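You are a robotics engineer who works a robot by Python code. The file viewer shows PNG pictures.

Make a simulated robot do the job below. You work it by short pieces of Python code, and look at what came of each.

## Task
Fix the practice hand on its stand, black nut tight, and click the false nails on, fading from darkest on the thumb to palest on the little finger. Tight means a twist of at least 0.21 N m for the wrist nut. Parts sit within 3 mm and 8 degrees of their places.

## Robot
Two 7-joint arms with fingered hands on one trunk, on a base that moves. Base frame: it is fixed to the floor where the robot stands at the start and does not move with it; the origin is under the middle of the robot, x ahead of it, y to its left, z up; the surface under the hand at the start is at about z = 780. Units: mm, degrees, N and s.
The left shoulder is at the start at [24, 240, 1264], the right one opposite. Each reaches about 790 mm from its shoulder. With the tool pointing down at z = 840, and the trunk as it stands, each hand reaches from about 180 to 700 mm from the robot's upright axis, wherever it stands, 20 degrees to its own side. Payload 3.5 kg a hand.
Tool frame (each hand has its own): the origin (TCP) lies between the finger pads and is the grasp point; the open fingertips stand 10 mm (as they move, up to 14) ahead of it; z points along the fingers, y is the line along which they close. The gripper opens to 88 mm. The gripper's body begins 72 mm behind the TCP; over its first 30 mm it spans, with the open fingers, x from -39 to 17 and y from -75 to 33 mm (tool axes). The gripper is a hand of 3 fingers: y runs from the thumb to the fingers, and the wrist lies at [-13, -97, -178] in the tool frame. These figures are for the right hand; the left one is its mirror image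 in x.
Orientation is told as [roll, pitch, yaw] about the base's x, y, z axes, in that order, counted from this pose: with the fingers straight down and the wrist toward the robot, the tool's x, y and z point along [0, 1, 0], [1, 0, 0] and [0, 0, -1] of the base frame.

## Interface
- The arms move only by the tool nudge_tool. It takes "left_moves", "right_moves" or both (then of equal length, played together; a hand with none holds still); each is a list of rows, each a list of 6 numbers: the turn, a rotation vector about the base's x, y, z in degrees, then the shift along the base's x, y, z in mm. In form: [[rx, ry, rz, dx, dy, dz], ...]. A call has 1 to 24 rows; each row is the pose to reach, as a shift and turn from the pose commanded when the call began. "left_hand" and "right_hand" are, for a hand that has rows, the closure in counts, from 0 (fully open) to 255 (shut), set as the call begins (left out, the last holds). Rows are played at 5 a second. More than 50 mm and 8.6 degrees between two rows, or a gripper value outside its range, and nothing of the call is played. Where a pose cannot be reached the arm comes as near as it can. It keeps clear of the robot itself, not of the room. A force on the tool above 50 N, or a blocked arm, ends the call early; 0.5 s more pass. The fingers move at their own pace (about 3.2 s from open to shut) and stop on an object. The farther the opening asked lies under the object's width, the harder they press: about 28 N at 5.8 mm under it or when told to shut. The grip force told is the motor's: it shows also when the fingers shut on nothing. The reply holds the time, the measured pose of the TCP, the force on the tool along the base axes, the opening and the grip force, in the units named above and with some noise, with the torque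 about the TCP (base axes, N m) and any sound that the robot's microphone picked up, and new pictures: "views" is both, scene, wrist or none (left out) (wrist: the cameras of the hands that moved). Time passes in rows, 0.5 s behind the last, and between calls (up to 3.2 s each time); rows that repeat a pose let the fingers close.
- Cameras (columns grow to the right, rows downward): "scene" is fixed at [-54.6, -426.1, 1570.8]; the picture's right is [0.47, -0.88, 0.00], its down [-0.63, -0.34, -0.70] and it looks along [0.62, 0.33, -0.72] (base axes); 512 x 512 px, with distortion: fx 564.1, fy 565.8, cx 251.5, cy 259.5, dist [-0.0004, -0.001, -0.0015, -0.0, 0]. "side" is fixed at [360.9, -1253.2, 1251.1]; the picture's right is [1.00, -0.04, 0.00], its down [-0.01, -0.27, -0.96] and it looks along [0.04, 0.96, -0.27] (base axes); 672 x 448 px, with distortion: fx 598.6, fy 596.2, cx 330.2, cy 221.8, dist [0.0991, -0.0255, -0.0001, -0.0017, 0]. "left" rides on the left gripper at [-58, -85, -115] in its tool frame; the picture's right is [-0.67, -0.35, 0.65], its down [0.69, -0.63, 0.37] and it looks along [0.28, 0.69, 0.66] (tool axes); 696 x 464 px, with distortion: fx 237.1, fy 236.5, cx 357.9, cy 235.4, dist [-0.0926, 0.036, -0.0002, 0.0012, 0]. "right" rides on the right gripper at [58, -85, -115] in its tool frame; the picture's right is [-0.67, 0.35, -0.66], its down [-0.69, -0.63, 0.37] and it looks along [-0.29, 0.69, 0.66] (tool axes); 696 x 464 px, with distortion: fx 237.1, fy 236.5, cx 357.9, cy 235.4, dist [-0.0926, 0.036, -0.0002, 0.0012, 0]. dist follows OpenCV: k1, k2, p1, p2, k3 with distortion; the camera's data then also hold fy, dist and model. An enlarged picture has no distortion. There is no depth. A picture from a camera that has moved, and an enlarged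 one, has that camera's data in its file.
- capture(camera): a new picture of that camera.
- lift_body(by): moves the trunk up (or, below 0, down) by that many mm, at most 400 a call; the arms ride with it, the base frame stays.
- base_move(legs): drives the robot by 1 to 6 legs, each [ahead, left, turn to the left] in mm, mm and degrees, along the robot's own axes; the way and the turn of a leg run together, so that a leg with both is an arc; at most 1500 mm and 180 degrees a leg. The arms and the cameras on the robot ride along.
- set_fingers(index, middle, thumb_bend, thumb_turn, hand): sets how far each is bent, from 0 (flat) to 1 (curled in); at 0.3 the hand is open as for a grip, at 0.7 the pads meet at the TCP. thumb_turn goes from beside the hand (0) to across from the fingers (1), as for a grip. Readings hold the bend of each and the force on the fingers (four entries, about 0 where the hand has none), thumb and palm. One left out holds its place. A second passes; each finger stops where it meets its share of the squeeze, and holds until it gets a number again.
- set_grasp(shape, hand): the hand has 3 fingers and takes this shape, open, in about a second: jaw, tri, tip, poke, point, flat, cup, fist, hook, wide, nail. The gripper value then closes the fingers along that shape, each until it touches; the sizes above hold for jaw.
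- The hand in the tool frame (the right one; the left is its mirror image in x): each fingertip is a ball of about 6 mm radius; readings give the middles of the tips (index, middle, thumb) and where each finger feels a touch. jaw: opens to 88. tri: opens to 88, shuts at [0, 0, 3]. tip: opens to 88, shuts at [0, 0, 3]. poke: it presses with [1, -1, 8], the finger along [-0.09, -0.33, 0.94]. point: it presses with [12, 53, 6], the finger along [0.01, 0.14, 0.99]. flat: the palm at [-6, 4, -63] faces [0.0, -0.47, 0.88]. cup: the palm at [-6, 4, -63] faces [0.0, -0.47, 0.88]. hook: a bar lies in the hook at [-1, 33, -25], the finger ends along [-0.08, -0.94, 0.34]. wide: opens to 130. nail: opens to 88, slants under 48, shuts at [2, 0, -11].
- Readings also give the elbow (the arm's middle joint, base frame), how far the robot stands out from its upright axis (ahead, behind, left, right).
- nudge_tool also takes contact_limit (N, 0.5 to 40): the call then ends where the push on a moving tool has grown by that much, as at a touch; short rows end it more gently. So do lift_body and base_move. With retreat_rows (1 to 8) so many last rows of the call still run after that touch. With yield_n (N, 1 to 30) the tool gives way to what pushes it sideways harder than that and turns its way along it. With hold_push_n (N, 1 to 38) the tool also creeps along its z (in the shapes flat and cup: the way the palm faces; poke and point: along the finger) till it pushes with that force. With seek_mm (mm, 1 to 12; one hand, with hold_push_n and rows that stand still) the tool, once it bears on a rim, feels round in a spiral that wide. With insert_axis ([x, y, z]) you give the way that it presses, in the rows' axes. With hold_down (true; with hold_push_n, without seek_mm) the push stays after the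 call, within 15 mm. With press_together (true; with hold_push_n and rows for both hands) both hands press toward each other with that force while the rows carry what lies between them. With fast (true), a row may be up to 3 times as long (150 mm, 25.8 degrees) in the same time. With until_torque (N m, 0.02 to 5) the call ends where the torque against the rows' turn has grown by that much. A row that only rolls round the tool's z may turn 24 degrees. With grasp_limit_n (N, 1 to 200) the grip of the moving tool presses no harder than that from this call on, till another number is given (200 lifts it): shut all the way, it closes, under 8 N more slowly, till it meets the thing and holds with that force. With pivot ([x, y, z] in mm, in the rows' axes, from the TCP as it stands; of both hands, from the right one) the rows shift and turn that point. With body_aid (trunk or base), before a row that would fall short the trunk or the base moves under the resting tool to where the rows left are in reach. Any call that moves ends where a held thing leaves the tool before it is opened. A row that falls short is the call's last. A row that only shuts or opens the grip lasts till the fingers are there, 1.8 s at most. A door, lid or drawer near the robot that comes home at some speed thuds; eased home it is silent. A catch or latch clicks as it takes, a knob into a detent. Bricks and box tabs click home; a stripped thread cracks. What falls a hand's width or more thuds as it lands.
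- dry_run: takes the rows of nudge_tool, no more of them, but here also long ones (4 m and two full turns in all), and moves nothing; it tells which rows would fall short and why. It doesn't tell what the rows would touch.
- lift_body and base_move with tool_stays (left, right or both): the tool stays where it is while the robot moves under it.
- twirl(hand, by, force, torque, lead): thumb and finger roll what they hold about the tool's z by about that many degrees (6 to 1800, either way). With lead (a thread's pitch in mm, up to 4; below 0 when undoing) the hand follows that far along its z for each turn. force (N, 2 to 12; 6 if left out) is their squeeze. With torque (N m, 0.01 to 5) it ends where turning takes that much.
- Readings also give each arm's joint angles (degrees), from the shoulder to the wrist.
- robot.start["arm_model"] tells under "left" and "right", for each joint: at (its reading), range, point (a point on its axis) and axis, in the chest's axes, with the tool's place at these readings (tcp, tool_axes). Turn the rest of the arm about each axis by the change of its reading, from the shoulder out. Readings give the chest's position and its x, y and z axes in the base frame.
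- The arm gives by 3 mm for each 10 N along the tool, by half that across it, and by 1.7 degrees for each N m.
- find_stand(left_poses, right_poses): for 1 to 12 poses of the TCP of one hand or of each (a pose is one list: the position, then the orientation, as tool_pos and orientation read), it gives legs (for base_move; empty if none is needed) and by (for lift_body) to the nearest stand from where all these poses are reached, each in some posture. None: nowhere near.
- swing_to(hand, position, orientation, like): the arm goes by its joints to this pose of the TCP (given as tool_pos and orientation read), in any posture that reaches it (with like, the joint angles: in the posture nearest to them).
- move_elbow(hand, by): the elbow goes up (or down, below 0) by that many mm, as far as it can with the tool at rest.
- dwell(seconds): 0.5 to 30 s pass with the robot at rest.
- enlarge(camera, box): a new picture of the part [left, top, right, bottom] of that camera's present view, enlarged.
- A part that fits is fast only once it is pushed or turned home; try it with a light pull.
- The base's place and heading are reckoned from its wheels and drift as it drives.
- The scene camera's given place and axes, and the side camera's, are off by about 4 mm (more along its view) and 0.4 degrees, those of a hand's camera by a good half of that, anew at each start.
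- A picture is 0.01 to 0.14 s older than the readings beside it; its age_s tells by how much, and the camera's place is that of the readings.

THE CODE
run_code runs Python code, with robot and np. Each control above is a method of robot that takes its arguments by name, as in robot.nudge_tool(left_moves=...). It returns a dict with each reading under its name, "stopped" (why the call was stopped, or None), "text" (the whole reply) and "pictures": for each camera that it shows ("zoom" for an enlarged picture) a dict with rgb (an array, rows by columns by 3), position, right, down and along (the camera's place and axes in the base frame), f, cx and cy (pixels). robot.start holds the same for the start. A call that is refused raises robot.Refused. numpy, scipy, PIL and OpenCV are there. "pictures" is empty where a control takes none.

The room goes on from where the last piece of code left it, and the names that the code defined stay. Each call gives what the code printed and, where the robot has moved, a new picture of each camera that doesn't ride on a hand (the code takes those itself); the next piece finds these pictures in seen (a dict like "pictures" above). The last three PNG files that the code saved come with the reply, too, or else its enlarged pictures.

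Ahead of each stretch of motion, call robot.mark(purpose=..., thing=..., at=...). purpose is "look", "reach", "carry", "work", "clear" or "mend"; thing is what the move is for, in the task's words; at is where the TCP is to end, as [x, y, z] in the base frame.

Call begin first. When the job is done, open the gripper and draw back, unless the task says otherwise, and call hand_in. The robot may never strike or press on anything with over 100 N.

Request:
begin()

```text
The code runs in /workdir/runs/start0.
t: 0.0
left_tool_pos: [371.2, 159.8, 1003.4]
left_orientation: [0.1, -0.1, 0.0]
left_wrist_force: [-0.8, -0.2, 0.5]
left_ft_torque: [0.0, 0.02, 0.01]
left_finger_gap: 87.7
left_gripper_force: 0.1
left_shape: jaw
left_bend: [0.3, 0.3, 0.3, 0.97]
left_finger forces: [0.0, 0.0, 0.0, 0.0, 0.1, 0.0]
left_fingertips: [[-4.5, 48.6, 2.6], [8.9, 50.4, 3.1], [0.1, -50.5, 1.2]]
left_joint angles: [8.2, -7.3, -9.7, 136.6, 37.2, -134.8, 53.2]
left_elbow: [80.3, 195.9, 972.5]
right_tool_pos: [283.9, -478.9, 1016.4]
right_orientation: [0.1, 0.0, 0.1]
right_wrist_force: [-0.9, -0.5, 0.1]
right_ft_torque: [0.01, -0.02, 0.01]
right_finger_gap: 87.7
right_gripper_force: 0.0
right_shape: jaw
right_bend: [0.3, 0.3, 0.3, 0.97]
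right_finger forces: [0.0, 0.0, 0.1, 0.0, 0.0, 0.1]
right_fingertips: [[5.2, 49.3, 1.9], [-8.9, 49.9, 2.7], [0.3, -50.8, 1.4]]
right_joint angles: [-29.5, 52.9, 36.0, 126.8, 87.9, -84.0, 28.5]
right_elbow: [-89.1, -484.1, 1119.2]
trunk travel left (down, up): [-339.0, 115.0]
robot x, y, heading: [0.9, -0.5, -0.1]
stands out: [435.0, 230.0, 300.0, 564.0]
chest position: [-18.0, -1.8, 1265.5]
chest axes: [[0.9993, 0.0001, -0.0371], [0.0, 1.0, 0.0014], [0.0371, -0.0014, 0.9993]]
at 0 s; pictures: scene, side
```

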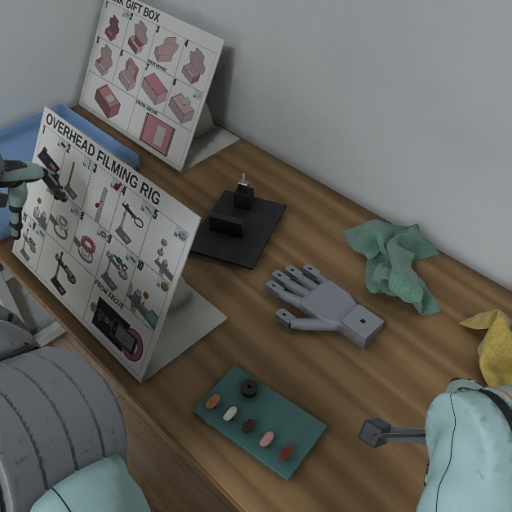

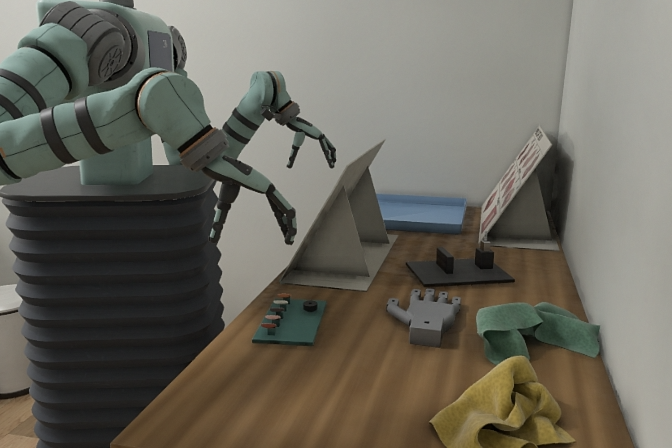

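```python
from PIL import Image
import json
print(robot.start.keys())
print(robot.start['arm_model'])
for k,v in robot.start['pictures'].items(): print(k,{a:b for a,b in v.items() if a!='rgb'})
Z={}
def zoom(cam,box,name):
    r=robot.enlarge(camera=cam,box=box)
    p=r['pictures']['zoom']; Z[name]=p
    Image.fromarray(p['rgb']).save(name+'.png')
    print(name,p['rgb'].shape,{a:b for a,b in p.items() if a!='rgb'})
    return p
zoom('scene',[180,160,300,280],'s_stand')
zoom('scene',[258,240,392,374],'s_hand')
zoom('scene',[188,350,332,494],'s_tray')
```

```text
dict_keys(['stopped', 'text', 't', 'left_tool_pos', 'left_orientation', 'left_wrist_force', 'left_ft_torque', 'left_finger_gap', 'left_gripper_force', 'left_shape', 'left_bend', 'left_finger forces', 'left_fingertips', 'left_joint angles', 'left_elbow', 'right_tool_pos', 'right_orientation', 'right_wrist_force', 'right_ft_torque', 'right_finger_gap', 'right_gripper_force', 'right_shape', 'right_bend', 'right_finger forces', 'right_fingertips', 'right_joint angles', 'right_elbow', 'trunk travel left (down, up)', 'robot x, y, heading', 'stands out', 'chest position', 'chest axes', 'pictures', 'arm_model'])
{'left': {'at': [8.22, -7.31, -9.66, 136.62, 37.15, -134.84, 53.16], 'range': [[-66.0, 170.0], [-23.0, 147.0], [-147.0, 147.0], [2.0, 144.0], [-164.0, 164.0], [-164.0, 164.0], [-172.0, 172.0]], 'point': [[39.4, 174.8, 0.9], [42.3, 242.1, 1.0], [54.1, 230.2, -87.8], [109.5, 196.6, -290.4], [184.3, 185.3, -231.5], [294.8, 176.1, -71.8], [329.5, 176.0, -114.5]], 'axis': [[0.0001, -0.9558, -0.2942], [0.9897, -0.0421, 0.137], [-0.1304, 0.1314, 0.9827], [-0.2246, -0.9693, 0.0998], [-0.5684, 0.0472, -0.8214], [-0.8533, -0.5192, -0.0483], [-0.631, 0.0015, 0.7758]], 'slides': [False, False, False, False, False, False, False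], 'tcp': [398.2, 163.1, -245.9], 'tool_axes': [[0.0001, 1.0, -0.0018], [0.9993, 0.0, 0.037], [0.037, -0.0018, -0.9993]]}, 'right': {'at': [-29.51, 52.92, 36.04, 126.84, 87.95, -83.95, 28.49], 'range': [[-66.0, 170.0], [-23.0, 147.0], [-147.0, 147.0], [2.0, 144.0], [-164.0, 164.0], [-164.0, 164.0], [-172.0, 172.0]], 'point': [[39.4, -171.2, 1.4], [29.6, -237.9, 4.0], [-6.5, -307.2, -41.3], [-65.5, -483.0, -145.6], [26.2, -502.6, -125.4], [208.6, -488.7, -59.6], [243.3, -488.7, -102.3]], 'axis': [[-0.0002, -0.9549, 0.2969], [-0.8705, 0.1463, 0.47], [-0.3996, -0.7674, -0.5014], [-0.2798, -0.4187, 0.8639], [0.9382, 0.0715, 0.3386], [0.6367, -0.7607, -0.1265], [0.6309, -0.0005, -0.7759]], 'slides': [False, False, False, False, False, False, False], 'tcp': [311.9, -476.1, -233.8], 'tool_axes': [[-0.0009, 1.0, -0.0013], [0.9993, 0.0009, 0.0369], [0.0369, -0.0013, -0.9993]]}}
scene {'position': array([ -54.6, -426.1, 1570.8]), 'right': array([ 0.4689, -0.8833,  0.    ]), 'down': array([-0.6337, -0.3364, -0.6966]), 'along': array([ 0.6153,  0.3266, -0.7175]), 'f': 564.1, 'cx': 251.5, 'cy': 259.5, 'fy': 565.8, 'dist': array([-0.0004, -0.001 , -0.0015, -0.    ,  0.    ]), 'model': 'radial', 'age_s': 0.021}
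right {'position': array([ 198.7, -421. , 1133.1]), 'right': array([ 0.3494, -0.6707,  0.6543]), 'down': array([-0.6289, -0.6856, -0.3668]), 'along': array([ 0.6946, -0.2833, -0.6613]), 'f': 237.1, 'cx': 357.9, 'cy': 235.4, 'fy': 236.5, 'dist': array([-0.0926,  0.036 , -0.0002,  0.0012,  0.    ]), 'model': 'radial', 'age_s': 0.028}
left {'position': array([ 284.6,  100.7, 1118.1]), 'right': array([-0.3513, -0.6679, -0.6562]), 'down': array([-0.6287,  0.6875, -0.3633]), 'along': array([ 0.6937,  0.285 , -0.6615]), 'f': 237.1, 'cx': 357.9, 'cy': 235.4, 'fy': 236.5, 'dist': array([-0.0926,  0.036 , -0.0002,  0.0012,  0.    ]), 'model': 'radial', 'age_s': 0.03}
side {'position': array([  360.9, -1253.2,  1251.1]), 'right': array([ 0.9993, -0.037 ,  0.    ]), 'down': array([-0.0098, -0.2653, -0.9641]), 'along': array([ 0.0357,  0.9635, -0.2655]), 'f': 598.6, 'cx': 330.2, 'cy': 221.8, 'fy': 596.2, 'dist': array([ 0.0991, -0.0255, -0.0001, -0.0017,  0.    ]), 'model': 'radial', 'age_s': 0.022}
s_stand (512, 512, 3) {'position': array([ -54.6, -426.1, 1570.8]), 'right': array([ 0.4689, -0.8833,  0.    ]), 'down': array([-0.6337, -0.3364, -0.6966]), 'along': array([ 0.6153,  0.3266, -0.7175]), 'f': 2407.1, 'cx': 305.1, 'cy': 423.8, 'age_s': 0.021}
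s_hand (512, 512, 3) {'position': array([ -54.6, -426.1, 1570.8]), 'right': array([ 0.4689, -0.8833,  0.    ]), 'down': array([-0.6337, -0.3364, -0.6966]), 'along': array([ 0.6153,  0.3266, -0.7175]), 'f': 2154.6, 'cx': -25.1, 'cy': 74.7, 'age_s': 0.021}
s_tray (512, 512, 3) {'position': array([ -54.6, -426.1, 1570.8]), 'right': array([ 0.4689, -0.8833,  0.    ]), 'down': array([-0.6337, -0.3364, -0.6966]), 'along': array([ 0.6153,  0.3266, -0.7175]), 'f': 2003.2, 'cx': 225.7, 'cy': -320.4, 'age_s': 0.021}
at 0 s; pictures: s_stand.png, s_hand.png, s_tray.png
```

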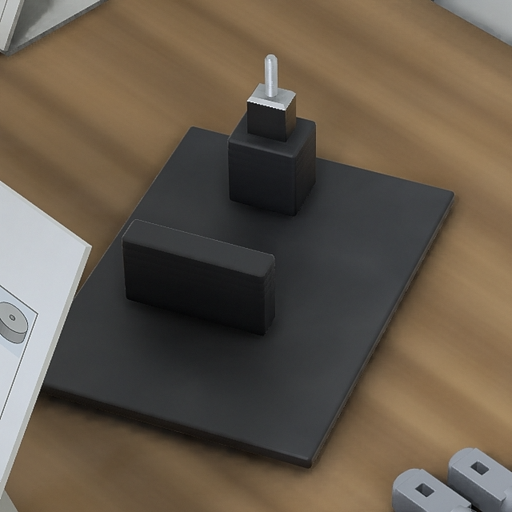

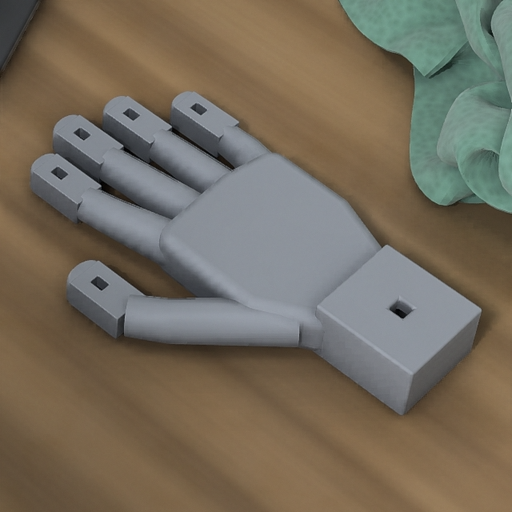

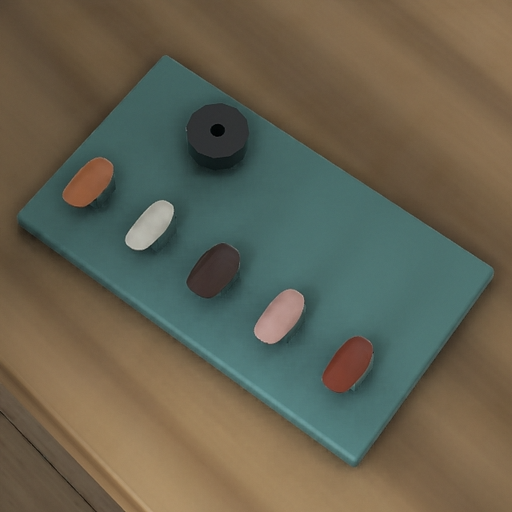

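```python
zoom('side',[398,220,524,304],'d_stand')
zoom('side',[370,278,478,350],'d_hand')
zoom('side',[236,282,344,354],'d_tray')
```

```text
d_stand (448, 672, 3) {'position': array([  360.9, -1253.2,  1251.1]), 'right': array([ 0.9993, -0.037 ,  0.    ]), 'down': array([-0.0098, -0.2653, -0.9641]), 'along': array([ 0.0357,  0.9635, -0.2655]), 'f': 3189.5, 'cx': -356.3, 'cy': 9.4, 'age_s': 0.022}
d_hand (448, 672, 3) {'position': array([  360.9, -1253.2,  1251.1]), 'right': array([ 0.9993, -0.037 ,  0.    ]), 'down': array([-0.0098, -0.2653, -0.9641]), 'along': array([ 0.0357,  0.9635, -0.2655]), 'f': 3723.4, 'cx': -244.7, 'cy': -348.9, 'age_s': 0.022}
d_tray (448, 672, 3) {'position': array([  360.9, -1253.2,  1251.1]), 'right': array([ 0.9993, -0.037 ,  0.    ]), 'down': array([-0.0098, -0.2653, -0.9641]), 'along': array([ 0.0357,  0.9635, -0.2655]), 'f': 3727.7, 'cx': 585.1, 'cy': -375.1, 'age_s': 0.022}
at 0 s; pictures: d_stand.png, d_hand.png, d_tray.png
```

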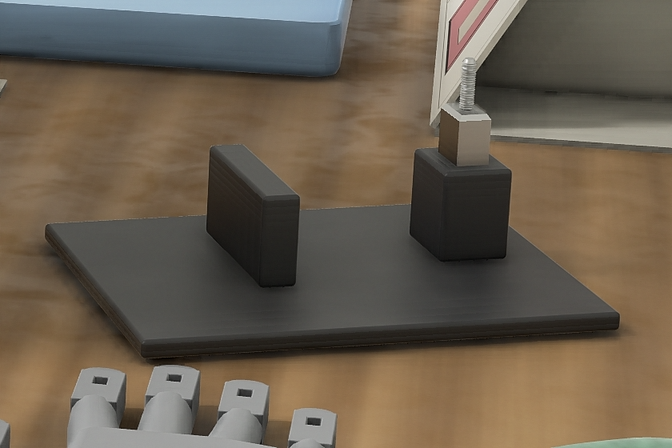

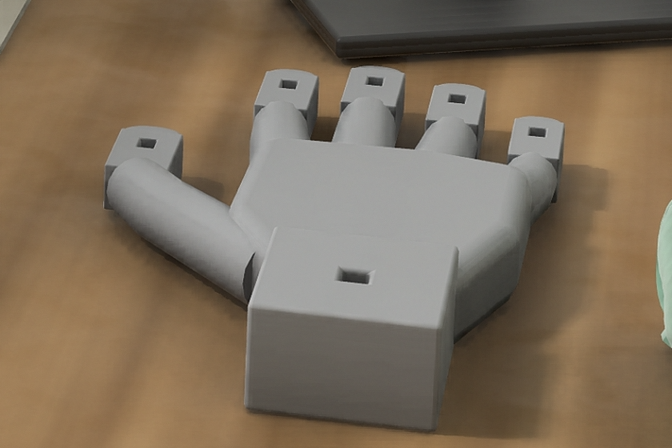

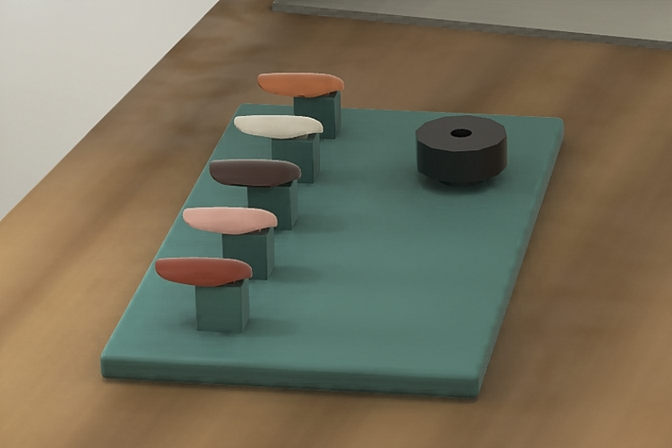

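```python
for c in ['left','right']:
    Image.fromarray(robot.start['pictures'][c]['rgb']).save(c+'0.png')
```

```text
at 0 s; pictures: left0.png, right0.png
```

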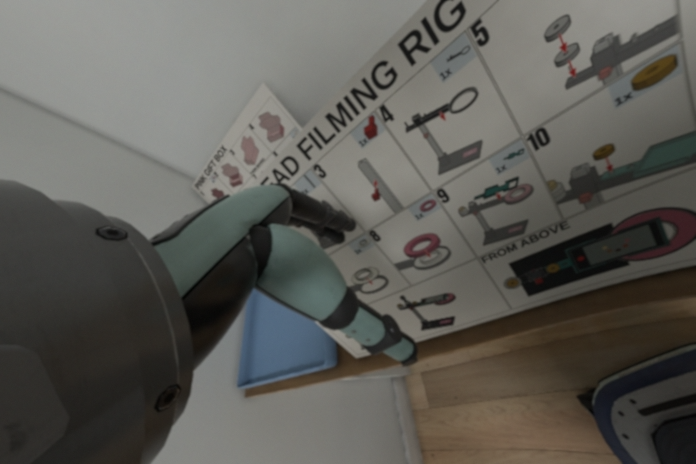

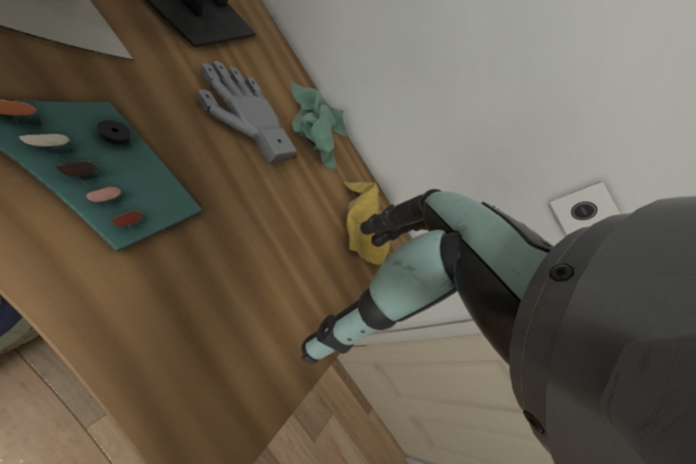

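```python
import cv2
from scipy.spatial.transform import Rotation as Rot
np.set_printoptions(precision=2,suppress=True,linewidth=160)
def ray(p,u,v):
    if p.get('dist') is not None:
        K=np.array([[p['f'],0,p['cx']],[0,p.get('fy',p['f']),p['cy']],[0,0,1]])
        xy=cv2.undistortPointsIter(np.array([[[u,v]]],float),K,np.array(p['dist'],float),None,None,(3,100,1e-9))[0,0]
    else: xy=np.array([(u-p['cx'])/p['f'],(v-p['cy'])/p['f']])
    d=np.array(p['along'])+xy[0]*np.array(p['right'])+xy[1]*np.array(p['down'])
    return np.array(p['position'],float),d/np.linalg.norm(d)
def onz(p,u,v,z):
    o,d=ray(p,u,v); return o+d*(z-o[2])/d[2]
def tri(*obs):
    A=np.zeros((3,3));b=np.zeros(3);rs=[]
    for p,u,v in obs:
        o,d=ray(p,u,v);M=np.eye(3)-np.outer(d,d);A+=M;b+=M@o;rs.append((o,M))
    X=np.linalg.solve(A,b)
    return X,[round(float(np.linalg.norm(M@(X-o))),2) for o,M in rs]
def proj(p,X):
    X=np.atleast_2d(X)-np.array(p['position'])
    c=np.stack([X@np.array(p['right']),X@np.array(p['down']),X@np.array(p['along'])],1)
    if p.get('dist') is not None:
        K=np.array([[p['f'],0,p['cx']],[0,p.get('fy',p['f']),p['cy']],[0,0,1]])
        return cv2.projectPoints(c,np.zeros(3),np.zeros(3),K,np.array(p['dist'],float))[0][:,0]
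    return np.stack([p['cx']+p['f']*c[:,0]/c[:,2],p['cy']+p['f']*c[:,1]/c[:,2]],1)
pts={
'bolt tip':(('s_stand',271,56),('d_stand',469,59)),
'bolt base':(('s_stand',271.5,97),('d_stand',465.5,111)),
'plate near-right corner(+x,-y)':(('s_stand',455,192),('d_stand',619,313)),
'plate (-x,-y)':(('s_stand',311,461),('d_stand',143,342)),
'wrist hole':(('s_hand',402,308),('d_hand',354,275.5)),
'wrist c -x -y':(('s_hand',413,375),('d_hand',248,307)),
'wrist c +x -y':(('s_hand',481,312),('d_hand',440,328)),
'wrist c +x +y':(('s_hand',388,245),('d_hand',459,247)),
'wrist c -x +y':(('s_hand',317,306),('d_hand',274,228)),
'wrist bottom -x -y':(('s_hand',404,415),('d_hand',245,409)),
'thumb':(('s_hand',100,283.5),('d_hand',146.5,143.5)),
'index':(('s_hand',59,173.5),('d_hand',288.5,84)),
'middle':(('s_hand',81,133.5),('d_hand',374.5,81)),
'ring':(('s_hand',131,114.5),('d_hand',457,99)),
'little':(('s_hand',198.5,108.5),('d_hand',537.5,132)),
'nut':(('s_tray',217.5,130),('d_tray',461,132.5)),
'tray -x-y':(('s_tray',356,460),('d_tray',102,359)),
'tray +x-y':(('s_tray',494,270),('d_tray',480,378)),
'tray +x+y':(('s_tray',166,55),('d_tray',564,118)),
'orange':(('s_tray',88,182),('d_tray',301,81)),
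'white':(('s_tray',150,225),('d_tray',279,124)),
'dark':(('s_tray',214,270),('d_tray',255,169)),
'pink':(('s_tray',279,316),('d_tray',230,217)),
'red':(('s_tray',348,364),('d_tray',204,268)),
}
for k,o in pts.items():
    print(k,*tri(*[(Z[n],u,v) for n,u,v in o]))
```

```text
bolt tip [754.05  20.81 873.21] [2.14, 2.14]
bolt base [753.55  20.33 849.99] [2.8, 2.8]
plate near-right corner(+x,-y) [797.37 -59.68 789.03] [2.69, 2.69]
plate (-x,-y) [599.86 -82.34 788.68] [2.28, 2.28]
wrist hole [ 559.82 -315.56  811.42] [1.45, 1.45]
wrist c -x -y [ 527.77 -332.38  810.61] [1.29, 1.29]
wrist c +x -y [ 576.41 -347.04  809.89] [2.22, 2.22]
wrist c +x +y [ 592.71 -297.06  810.54] [2.02, 2.02]
wrist c -x +y [ 543.56 -281.62  810.71] [1.35, 1.35]
wrist bottom -x -y [ 528.07 -332.66  780.46] [1.15, 1.15]
thumb [ 520.59 -186.14  796.44] [1.59, 1.59]
index [ 572.82 -139.38  796.18] [2.01, 2.01]
middle [ 601.28 -137.25  795.99] [1.91, 1.91]
ring [ 624.54 -153.38  795.88] [2.03, 2.03]
little [ 643.8  -181.18  795.92] [1.99, 1.99]
nut [ 361.25 -201.53  801.09] [1.08, 1.08]
tray -x-y [ 262.68 -316.28  785.18] [0.34, 0.34]
tray +x-y [ 365.29 -332.75  785.16] [1.44, 1.44]
tray +x+y [ 393.56 -157.34  786.32] [1.56, 1.56]
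orange [ 311.36 -165.14  803.64] [1.18, 1.18]
white [ 306.   -198.71  803.59] [1.05, 1.05]
dark [ 300.4  -232.38  803.71] [0.99, 0.99]
pink [ 294.91 -265.4   803.48] [0.9, 0.9]
red [ 289.56 -299.14  803.53] [0.89, 0.89]
at 0 s; pictures: none, as the robot has not moved
```

```python
zoom('side',[255,290,327,338],'d_tray2')
zoom('side',[458,226,518,274],'d_stud')
zoom('right',[0,80,240,260],'r_tray')
for P in ([754,20,875,0,0,0],[754,20,875,0,0,30],[754,20,875,0,0,60],[754,20,875,0,0,90],[560,-315,800,0,0,-18],[754,20,900,0,0,96],[560,-315,800,0,0,-108],[754,20,900,0,0,6],[300,-230,805,0,0,81],[300,-230,805,0,0,-99],[570,0,845,0,0,96]):
    try:
        r=robot.find_stand(right_poses=[P]); print(P,r['text'])
    except Exception as e: print(P,e)
```

```text
d_tray2 (448, 672, 3) {'position': array([  360.9, -1253.2,  1251.1]), 'right': array([ 1.  , -0.04,  0.  ]), 'down': array([-0.01, -0.27, -0.96]), 'along': array([ 0.04,  0.96, -0.27]), 'f': 5588.3, 'cx': 700.4, 'cy': -637.0, 'age_s': 0.022}
d_stud (448, 672, 3) {'position': array([  360.9, -1253.2,  1251.1]), 'right': array([ 1.  , -0.04,  0.  ]), 'down': array([-0.01, -0.27, -0.96]), 'along': array([ 0.04,  0.96, -0.27]), 'f': 5588.3, 'cx': -1128.3, 'cy': -39.4, 'age_s': 0.022}
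r_tray (460, 696, 3) {'position': array([ 198.7, -421. , 1133.1]), 'right': array([ 0.35, -0.67,  0.65]), 'down': array([-0.63, -0.69, -0.37]), 'along': array([ 0.69, -0.28, -0.66]), 'f': 569.2, 'cx': 931.8, 'cy': 396.5, 'age_s': 0.028}
[754, 20, 875, 0, 0, 0] legs: [[150.0, 75.0, 0.0]]
by: -200.0
[754, 20, 875, 0, 0, 30] legs: [[150.0, 75.0, 0.0]]
by: -200.0
[754, 20, 875, 0, 0, 60] legs: [[150.0, 0.0, 0.0], [0.0, 0.0, 15.0]]
by: -200.0
[754, 20, 875, 0, 0, 90] legs: [[225.0, 150.0, 0.0]]
by: -200.0
[560, -315, 800, 0, 0, -18] legs: []
by: -100.0
[754, 20, 900, 0, 0, 96] legs: [[225.0, 150.0, 0.0]]
by: -200.0
[560, -315, 800, 0, 0, -108] legs: []
by: -300.0
[754, 20, 900, 0, 0, 6] legs: [[150.0, 75.0, 0.0]]
by: -200.0
[300, -230, 805, 0, 0, 81] legs: []
by: 0.0
[300, -230, 805, 0, 0, -99] legs: []
by: 0.0
[570, 0, 845, 0, 0, 96] legs: [[75.0, 0.0, 0.0]]
by: -200.0
at 0 s; pictures: scene, side, d_tray2.png, d_stud.png, r_tray.png
```

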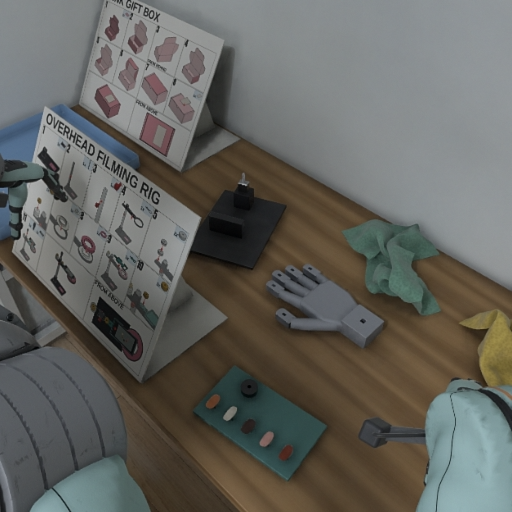

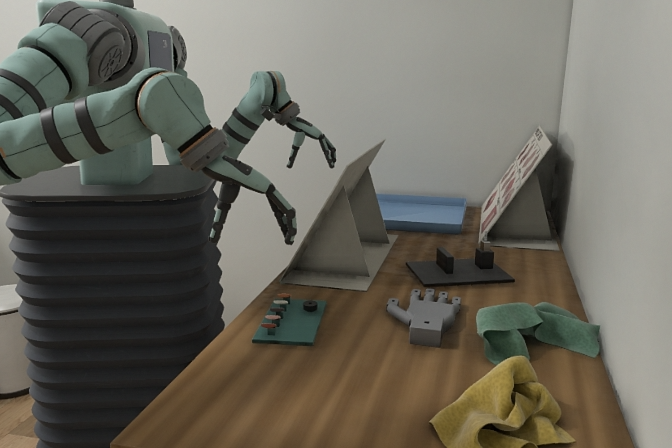

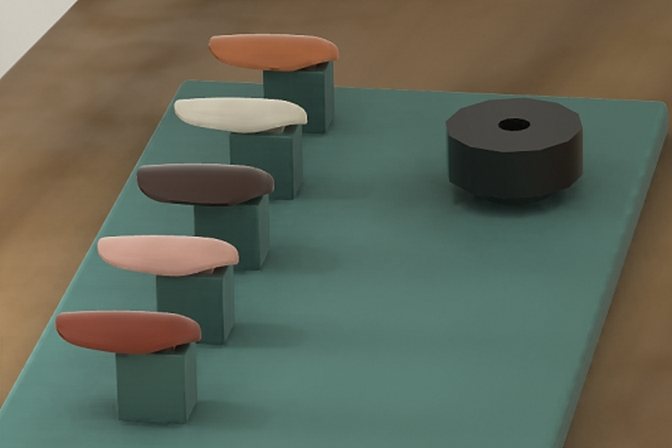

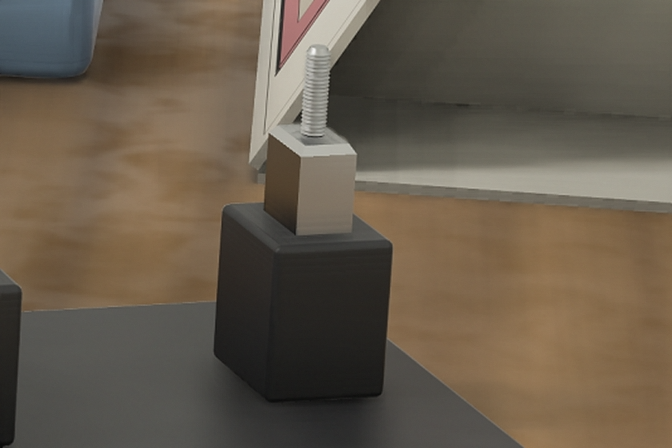

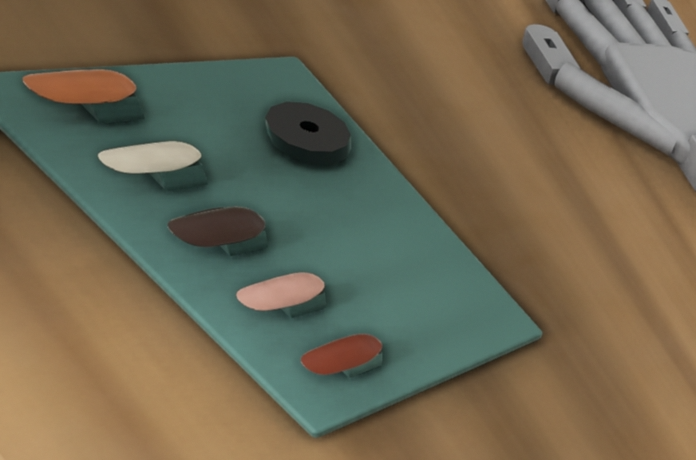

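```python
S0=robot.start['pictures']['scene'];D0=robot.start['pictures']['side'];R0=robot.start['pictures']['right'];L0=robot.start['pictures']['left']
print('card top near',tri((S0,201,218),(D0,346,167)))
print('card top far',tri((S0,45,107),(D0,384,140)))
print('card bottom near',tri((S0,141,383),(D0,279,280)))
print('card foot near',tri((S0,227,317),(D0,366,291)))
print('card foot far',onz(D0,398,235,780))
print('card2 top near',tri((S0,224,40),(D0,551,143)))
print('card2 bottom near',tri((S0,181,171),(D0,478,244)))
print('card2 foot',tri((S0,240,139),(D0,559,250)))
print('edge',onz(S0,245,511,780),onz(S0,120,380,780),onz(D0,112,444,780),onz(D0,278,277,780))
print('wall edge',onz(S0,511,292,780),onz(S0,250,143,780),onz(D0,626,447,780),onz(D0,562,250,780))
print('cloth',[onz(S0,*q,790) for q in [(344,232),(365,285),(425,315),(440,310),(438,252),(418,224),(380,219)]])
print('cloth top',tri((S0,385,240),(D0,515,305)))
print('yellow',[onz(S0,*q,790) for q in [(460,323),(495,309),(480,370)]])
for k,o in {
'post top -x-y':(('s_stand',295,157),('d_stud',275,252)),
'post top +x-y':(('s_stand',316,121),('d_stud',393,245)),
'post top -x+y':(('s_stand',229,141),('d_stud',221,208)),
'post bot -x-y':(('s_stand',295,216),('d_stud',270,401)),
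'key top -x-y':(('s_stand',285,110),('d_stud',301,157)),
'key top +x-y':(('s_stand',296,93),('d_stud',357,153)),
'key top -x+y':(('s_stand',247,101),('d_stud',268,133)),
'key bot -x-y':(('s_stand',285,142),('d_stud',297,235)),
'bar top -x-y':(('s_stand',265,277),('d_stand',264,199)),
'bar top +x-y':(('s_stand',276,256),('d_stand',300,196)),
'bar top -x+y':(('s_stand',123,238),('d_stand',210,147)),
'bar top +x+y':(('s_stand',134,220),('d_stand',243,145)),
}.items(): print(k,*tri(*[(Z[n],u,v) for n,u,v in o]))
print([onz(Z['s_stand'],*q,788) for q in [(193,127),(455,192),(311,461)]])
print([onz(Z['d_stand'],*q,788) for q in [(45,224),(619,313),(143,342)]])
zoom('side',[0,150,450,448],'d_body')
zoom('left',[400,260,696,464],'l_base')
zoom('right',[0,200,400,464],'r_base')
```

```text
card top near (array([ 435.96,  -85.2 , 1042.21]), [0.76, 0.76])
card top far (array([ 560.  ,  314.32, 1040.81]), [0.3, 0.3])
card bottom near (array([294.22, -41.11, 786.96]), [1.84, 1.84])
card foot near (array([477.78, -94.38, 780.87]), [0.67, 0.67])
card foot far [604.95 312.79 780.  ]
card2 top near (array([ 935.45,  162.94, 1046.56]), [4.23, 4.23])
card2 bottom near (array([794.38, 207.1 , 784.49]), [1.22, 1.22])
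card2 foot (array([977.66, 152.62, 782.18]), [3.86, 3.86])
edge [ 197.46 -282.26  780.  ] [283.95  -5.25 780.  ] [ 114.06 -580.13  780.  ] [291.61  -1.44 780.  ]
wall edge [ 774.51 -529.73  780.  ] [970.63 122.24 780.  ] [ 750.47 -607.13  780.  ] [994.34 168.2  780.  ]
cloth [array([ 771.05, -199.85,  790.  ]), array([ 655.42, -286.75,  790.  ]), array([ 638.11, -404.48,  790.  ]), array([ 661.65, -424.86,  790.  ]), array([ 803.62, -383.15,  790.  ]), array([ 864.6 , -325.32,  790.  ]), array([ 842.77, -251.31,  790.  ])]
cloth top (array([ 723.37, -291.44,  838.45]), [8.12, 8.12])
yellow [array([ 649.21, -463.25,  790.  ]), array([ 709.62, -510.7 ,  790.  ]), array([ 568.44, -515.08,  790.  ])]
post top -x-y [741.18   1.17 828.29] [2.11, 2.11]
post top +x-y [770.75   5.22 828.19] [2.3, 2.3]
post top -x+y [737.36  35.47 828.11] [2.33, 2.33]
post bot -x-y [742.42   1.85 790.04] [2.52, 2.52]
key top -x-y [748.47  10.34 848.85] [2.4, 2.4]
key top +x-y [762.33  11.71 849.17] [2.51, 2.51]
key top -x+y [745.94  29.76 848.89] [2.41, 2.41]
key bot -x-y [748.82  10.61 829.02] [2.56, 2.56]
bar top -x-y [658.51 -27.44 828.85] [2.1, 2.1]
bar top +x-y [673.76 -24.98 828.93] [2.34, 2.34]
bar top -x+y [651.41  44.06 828.32] [1.95, 1.95]
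bar top +x+y [665.94  46.63 827.84] [2.46, 2.46]
[array([777.76,  81.07, 788.  ]), array([794.52, -60.24, 788.  ]), array([597.48, -82.96, 788.  ])]
[array([586.27,  65.86, 788.  ]), array([802.05, -51.69, 788.  ]), array([602.69, -76.53, 788.  ])]
d_body (448, 672, 3) {'position': array([  360.9, -1253.2,  1251.1]), 'right': array([ 1.  , -0.04,  0.  ]), 'down': array([-0.01, -0.27, -0.96]), 'along': array([ 0.04,  0.96, -0.27]), 'f': 908.2, 'cx': 488.5, 'cy': 108.8, 'age_s': 0.022}
l_base (460, 696, 3) {'position': array([ 284.6,  100.7, 1118.1]), 'right': array([-0.35, -0.67, -0.66]), 'down': array([-0.63,  0.69, -0.36]), 'along': array([ 0.69,  0.28, -0.66]), 'f': 498.6, 'cx': -61.8, 'cy': -52.2, 'age_s': 0.03}
r_base (460, 696, 3) {'position': array([ 198.7, -421. , 1133.1]), 'right': array([ 0.35, -0.67,  0.65]), 'down': array([-0.63, -0.69, -0.37]), 'along': array([ 0.69, -0.28, -0.66]), 'f': 388.5, 'cx': 610.9, 'cy': 60.4, 'age_s': 0.028}
at 0 s; pictures: d_body.png, l_base.png, r_base.png
```

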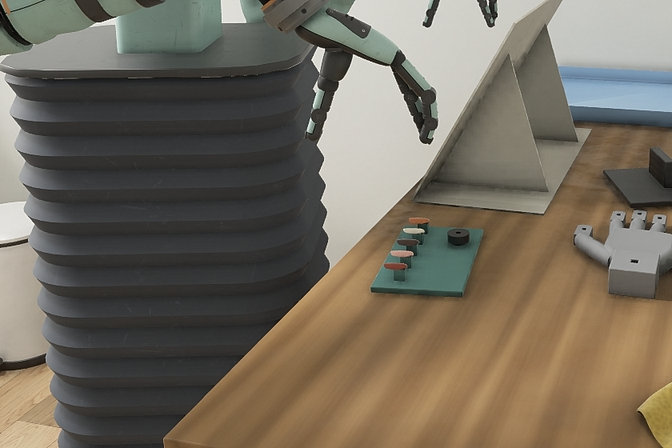

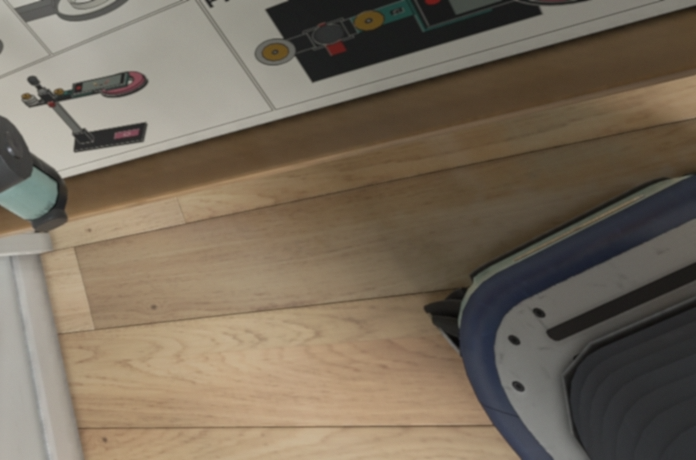

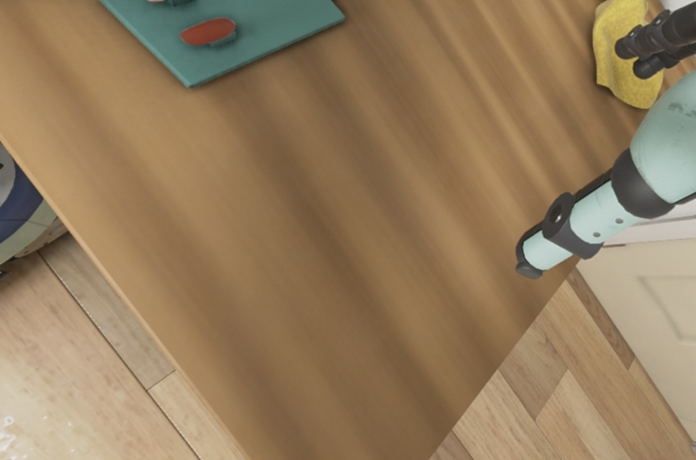

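```python
p=zoom('side',[0,120,240,280],'d_plat')
Image.fromarray(np.clip((p['rgb']/255.)**0.6*255,0,255).astype(np.uint8)).save('d_plat.png')
zoom('side',[0,0,360,240],'d_arm')
r=robot.dry_run(right_moves=[[0,0,30,200,100,-100]])
print(r)
```

```text
d_plat (448, 672, 3) {'position': array([  360.9, -1253.2,  1251.1]), 'right': array([ 1.  , -0.04,  0.  ]), 'down': array([-0.01, -0.27, -0.96]), 'along': array([ 0.04,  0.96, -0.27]), 'f': 1677.9, 'cx': 911.3, 'cy': 284.8, 'age_s': 0.022}
d_arm (448, 672, 3) {'position': array([  360.9, -1253.2,  1251.1]), 'right': array([ 1.  , -0.04,  0.  ]), 'down': array([-0.01, -0.27, -0.96]), 'along': array([ 0.04,  0.96, -0.27]), 'f': 1126.4, 'cx': 609.7, 'cy': 413.5, 'age_s': 0.022}
{'stopped': None, 'text': 'every row is in reach\nright fingertips at the last pose, as now bent (base frame): [[525.0, -349.0, 916.0], [532.0, -361.0, 915.0], [441.0, -403.0, 917.0]]', 'every row is in reach': '', 'right fingertips at the last pose, as now bent (base frame)': [[525.0, -349.0, 916.0], [532.0, -361.0, 915.0], [441.0, -403.0, 917.0]], 'pictures': {}}
at 0 s; pictures: scene, side, d_plat.png, d_arm.png
```

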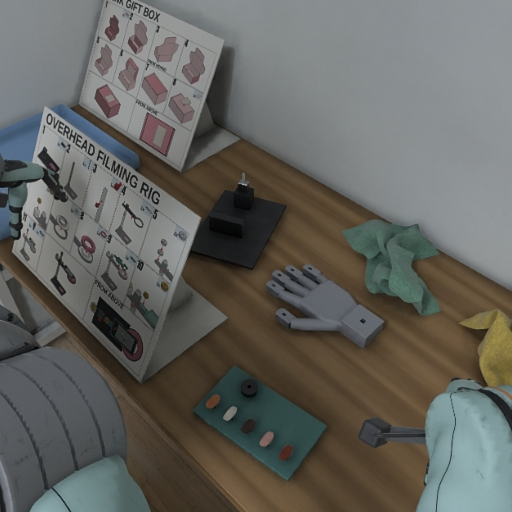

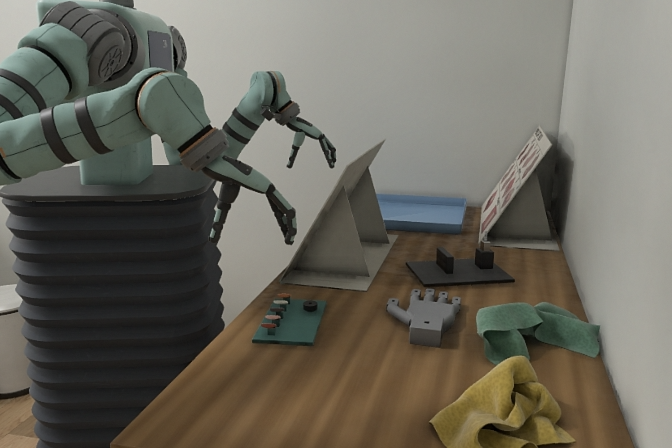

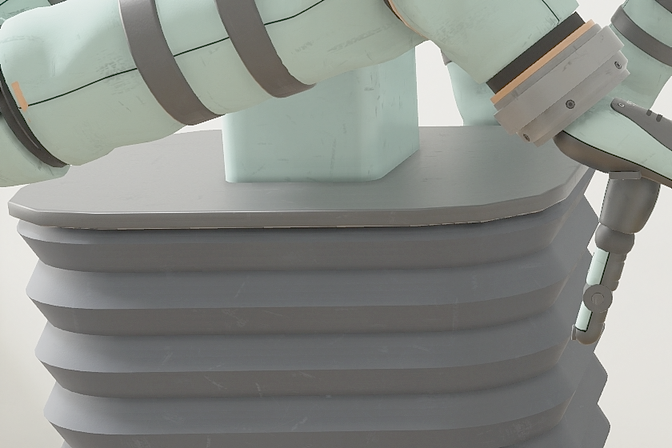

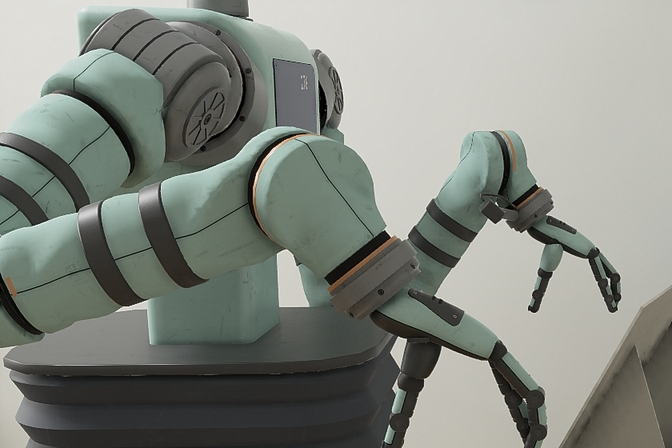

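```python
p=Z['d_plat']
for z in (950,970,990,1010):
    print(z,[onz(p,*q,z)[:2].round() for q in [(9,203),(40,211),(200,212),(420,210),(520,199),(575,180),(430,127),(200,131)]])
def ony(p,u,v,y):
    o,d=ray(p,u,v); return o+d*(y-o[1])/d[1]
for y in (60,100,150): print(y,ony(Z['d_body'],329,265,y),ony(Z['d_body'],324,158,y))
for y in (-60,-100,-150): print(y,ony(Z['d_body'],37,292,y),ony(Z['d_body'],10,112,y))
for z in (100,200,300):
    print(z,[onz(Z['l_base'],*q,z)[:2].round() for q in [(660,178),(470,280),(458,330),(520,455),(695,312),(570,370),(585,455)]])
    print(z,[onz(Z['r_base'],*q,z)[:2].round() for q in [(66,232),(0,267)]])
```

```text
950 [array([-330.,  120.]), array([-291.,   89.]), array([-161.,   80.]), array([14., 81.]), array([ 87., 120.]), array([120., 195.]), array([-70., 467.]), array([-297.,  453.])]
970 [array([-284.,   29.]), array([-247.,   -0.]), array([-126.,   -8.]), array([37., -7.]), array([105.,  28.]), array([136.,  99.]), array([-41., 353.]), array([-253.,  339.])]
990 [array([-238.,  -63.]), array([-204.,  -89.]), array([-91., -97.]), array([ 60., -96.]), array([123., -63.]), array([152.,   3.]), array([-12., 239.]), array([-210.,  226.])]
1010 [array([-192., -154.]), array([-161., -179.]), array([ -57., -185.]), array([  83., -185.]), array([ 141., -154.]), array([168., -93.]), array([ 16., 125.]), array([-166.,  113.])]
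60 [159.9   60.   638.36] [160.54  60.   814.58]
100 [153.78 100.   619.69] [154.44 100.   801.28]
150 [146.13 150.   596.36] [146.81 150.   784.66]
-60 [-234.26  -60.    659.91] [-235.46  -60.    924.39]
-100 [-214.3  -100.    679.73] [-215.47 -100.    935.34]
-150 [-189.37 -150.    704.51] [-190.48 -150.    949.03]
100 [array([ 224., -108.]), array([221., 120.]), array([188., 173.]), array([ 83., 217.]), array([126., -19.]), array([124., 112.]), array([ 67., 164.])]
100 [array([ 155., -211.]), array([  95., -198.])]
200 [array([230., -87.]), array([227., 118.]), array([197., 166.]), array([103., 205.]), array([142.,  -7.]), array([140., 111.]), array([ 89., 158.])]
200 [array([ 159., -231.]), array([ 105., -220.])]
300 [array([236., -67.]), array([234., 116.]), array([207., 159.]), array([123., 194.]), array([157.,   4.]), array([156., 110.]), array([110., 152.])]
300 [array([ 164., -251.]), array([ 115., -241.])]
at 0 s; pictures: none, as the robot has not moved
```

```python
def rect(p,c,ang,z,xr,yr,s=4,grid=10,gam=1.0):
    a=np.radians(ang);ex=np.array([np.cos(a),np.sin(a),0]);ey=np.array([-np.sin(a),np.cos(a),0])
    xs=np.arange(xr[0],xr[1],1/s);ys=np.arange(yr[1],yr[0],-1/s)
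    XX,YY=np.meshgrid(xs,ys)
    P=np.array([c[0],c[1],z])+XX[...,None]*ex+YY[...,None]*ey
    uv=proj(p,P.reshape(-1,3)).reshape(XX.shape+(2,)).astype(np.float32)
    im=cv2.remap(p['rgb'],uv[...,0],uv[...,1],cv2.INTER_CUBIC)
    im=np.clip((im/255.)**gam*255,0,255).astype(np.uint8)
    if grid:
        ov=im.copy()
        for x in range(int(np.ceil(xr[0]/grid))*grid,int(xr[1]),grid):
            u=int(round((x-xr[0])*s));cv2.line(ov,(u,0),(u,im.shape[0]),(255,255,0) if x else (255,0,0),1)
            if x%(2*grid)==0: cv2.putText(im,str(x),(u+1,10),0,0.35,(255,255,255));cv2.putText(ov,str(x),(u+1,10),0,0.35,(255,255,255))
        for y in range(int(np.ceil(yr[0]/grid))*grid,int(yr[1]),grid):
            v=int(round((yr[1]-y)*s));cv2.line(ov,(0,v),(im.shape[1],v),(255,255,0) if y else (255,0,0),1)
            if y%(2*grid)==0: cv2.putText(im,str(y),(1,v-1),0,0.35,(255,255,255));cv2.putText(ov,str(y),(1,v-1),0,0.35,(255,255,255))
        im=cv2.addWeighted(im,0.7,ov,0.3,0)
    return im
Image.fromarray(rect(Z['s_hand'],onz(Z['s_hand'],402,308,810),72.3,803,(-40,200),(-70,100))).save('a.png')
Image.fromarray(rect(Z['d_hand'],onz(Z['d_hand'],354,275.5,810),72.3,803,(-40,200),(-70,100))).save('b.png')
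p=zoom('right',[180,50,310,175],'r_hand')
```

```text
r_hand (460, 696, 3) {'position': array([ 198.7, -421. , 1133.1]), 'right': array([ 0.35, -0.67,  0.65]), 'down': array([-0.63, -0.69, -0.37]), 'along': array([ 0.69, -0.28, -0.66]), 'f': 797.1, 'cx': 748.4, 'cy': 665.2, 'age_s': 0.028}
at 0 s; pictures: a.png, b.png, r_hand.png
```

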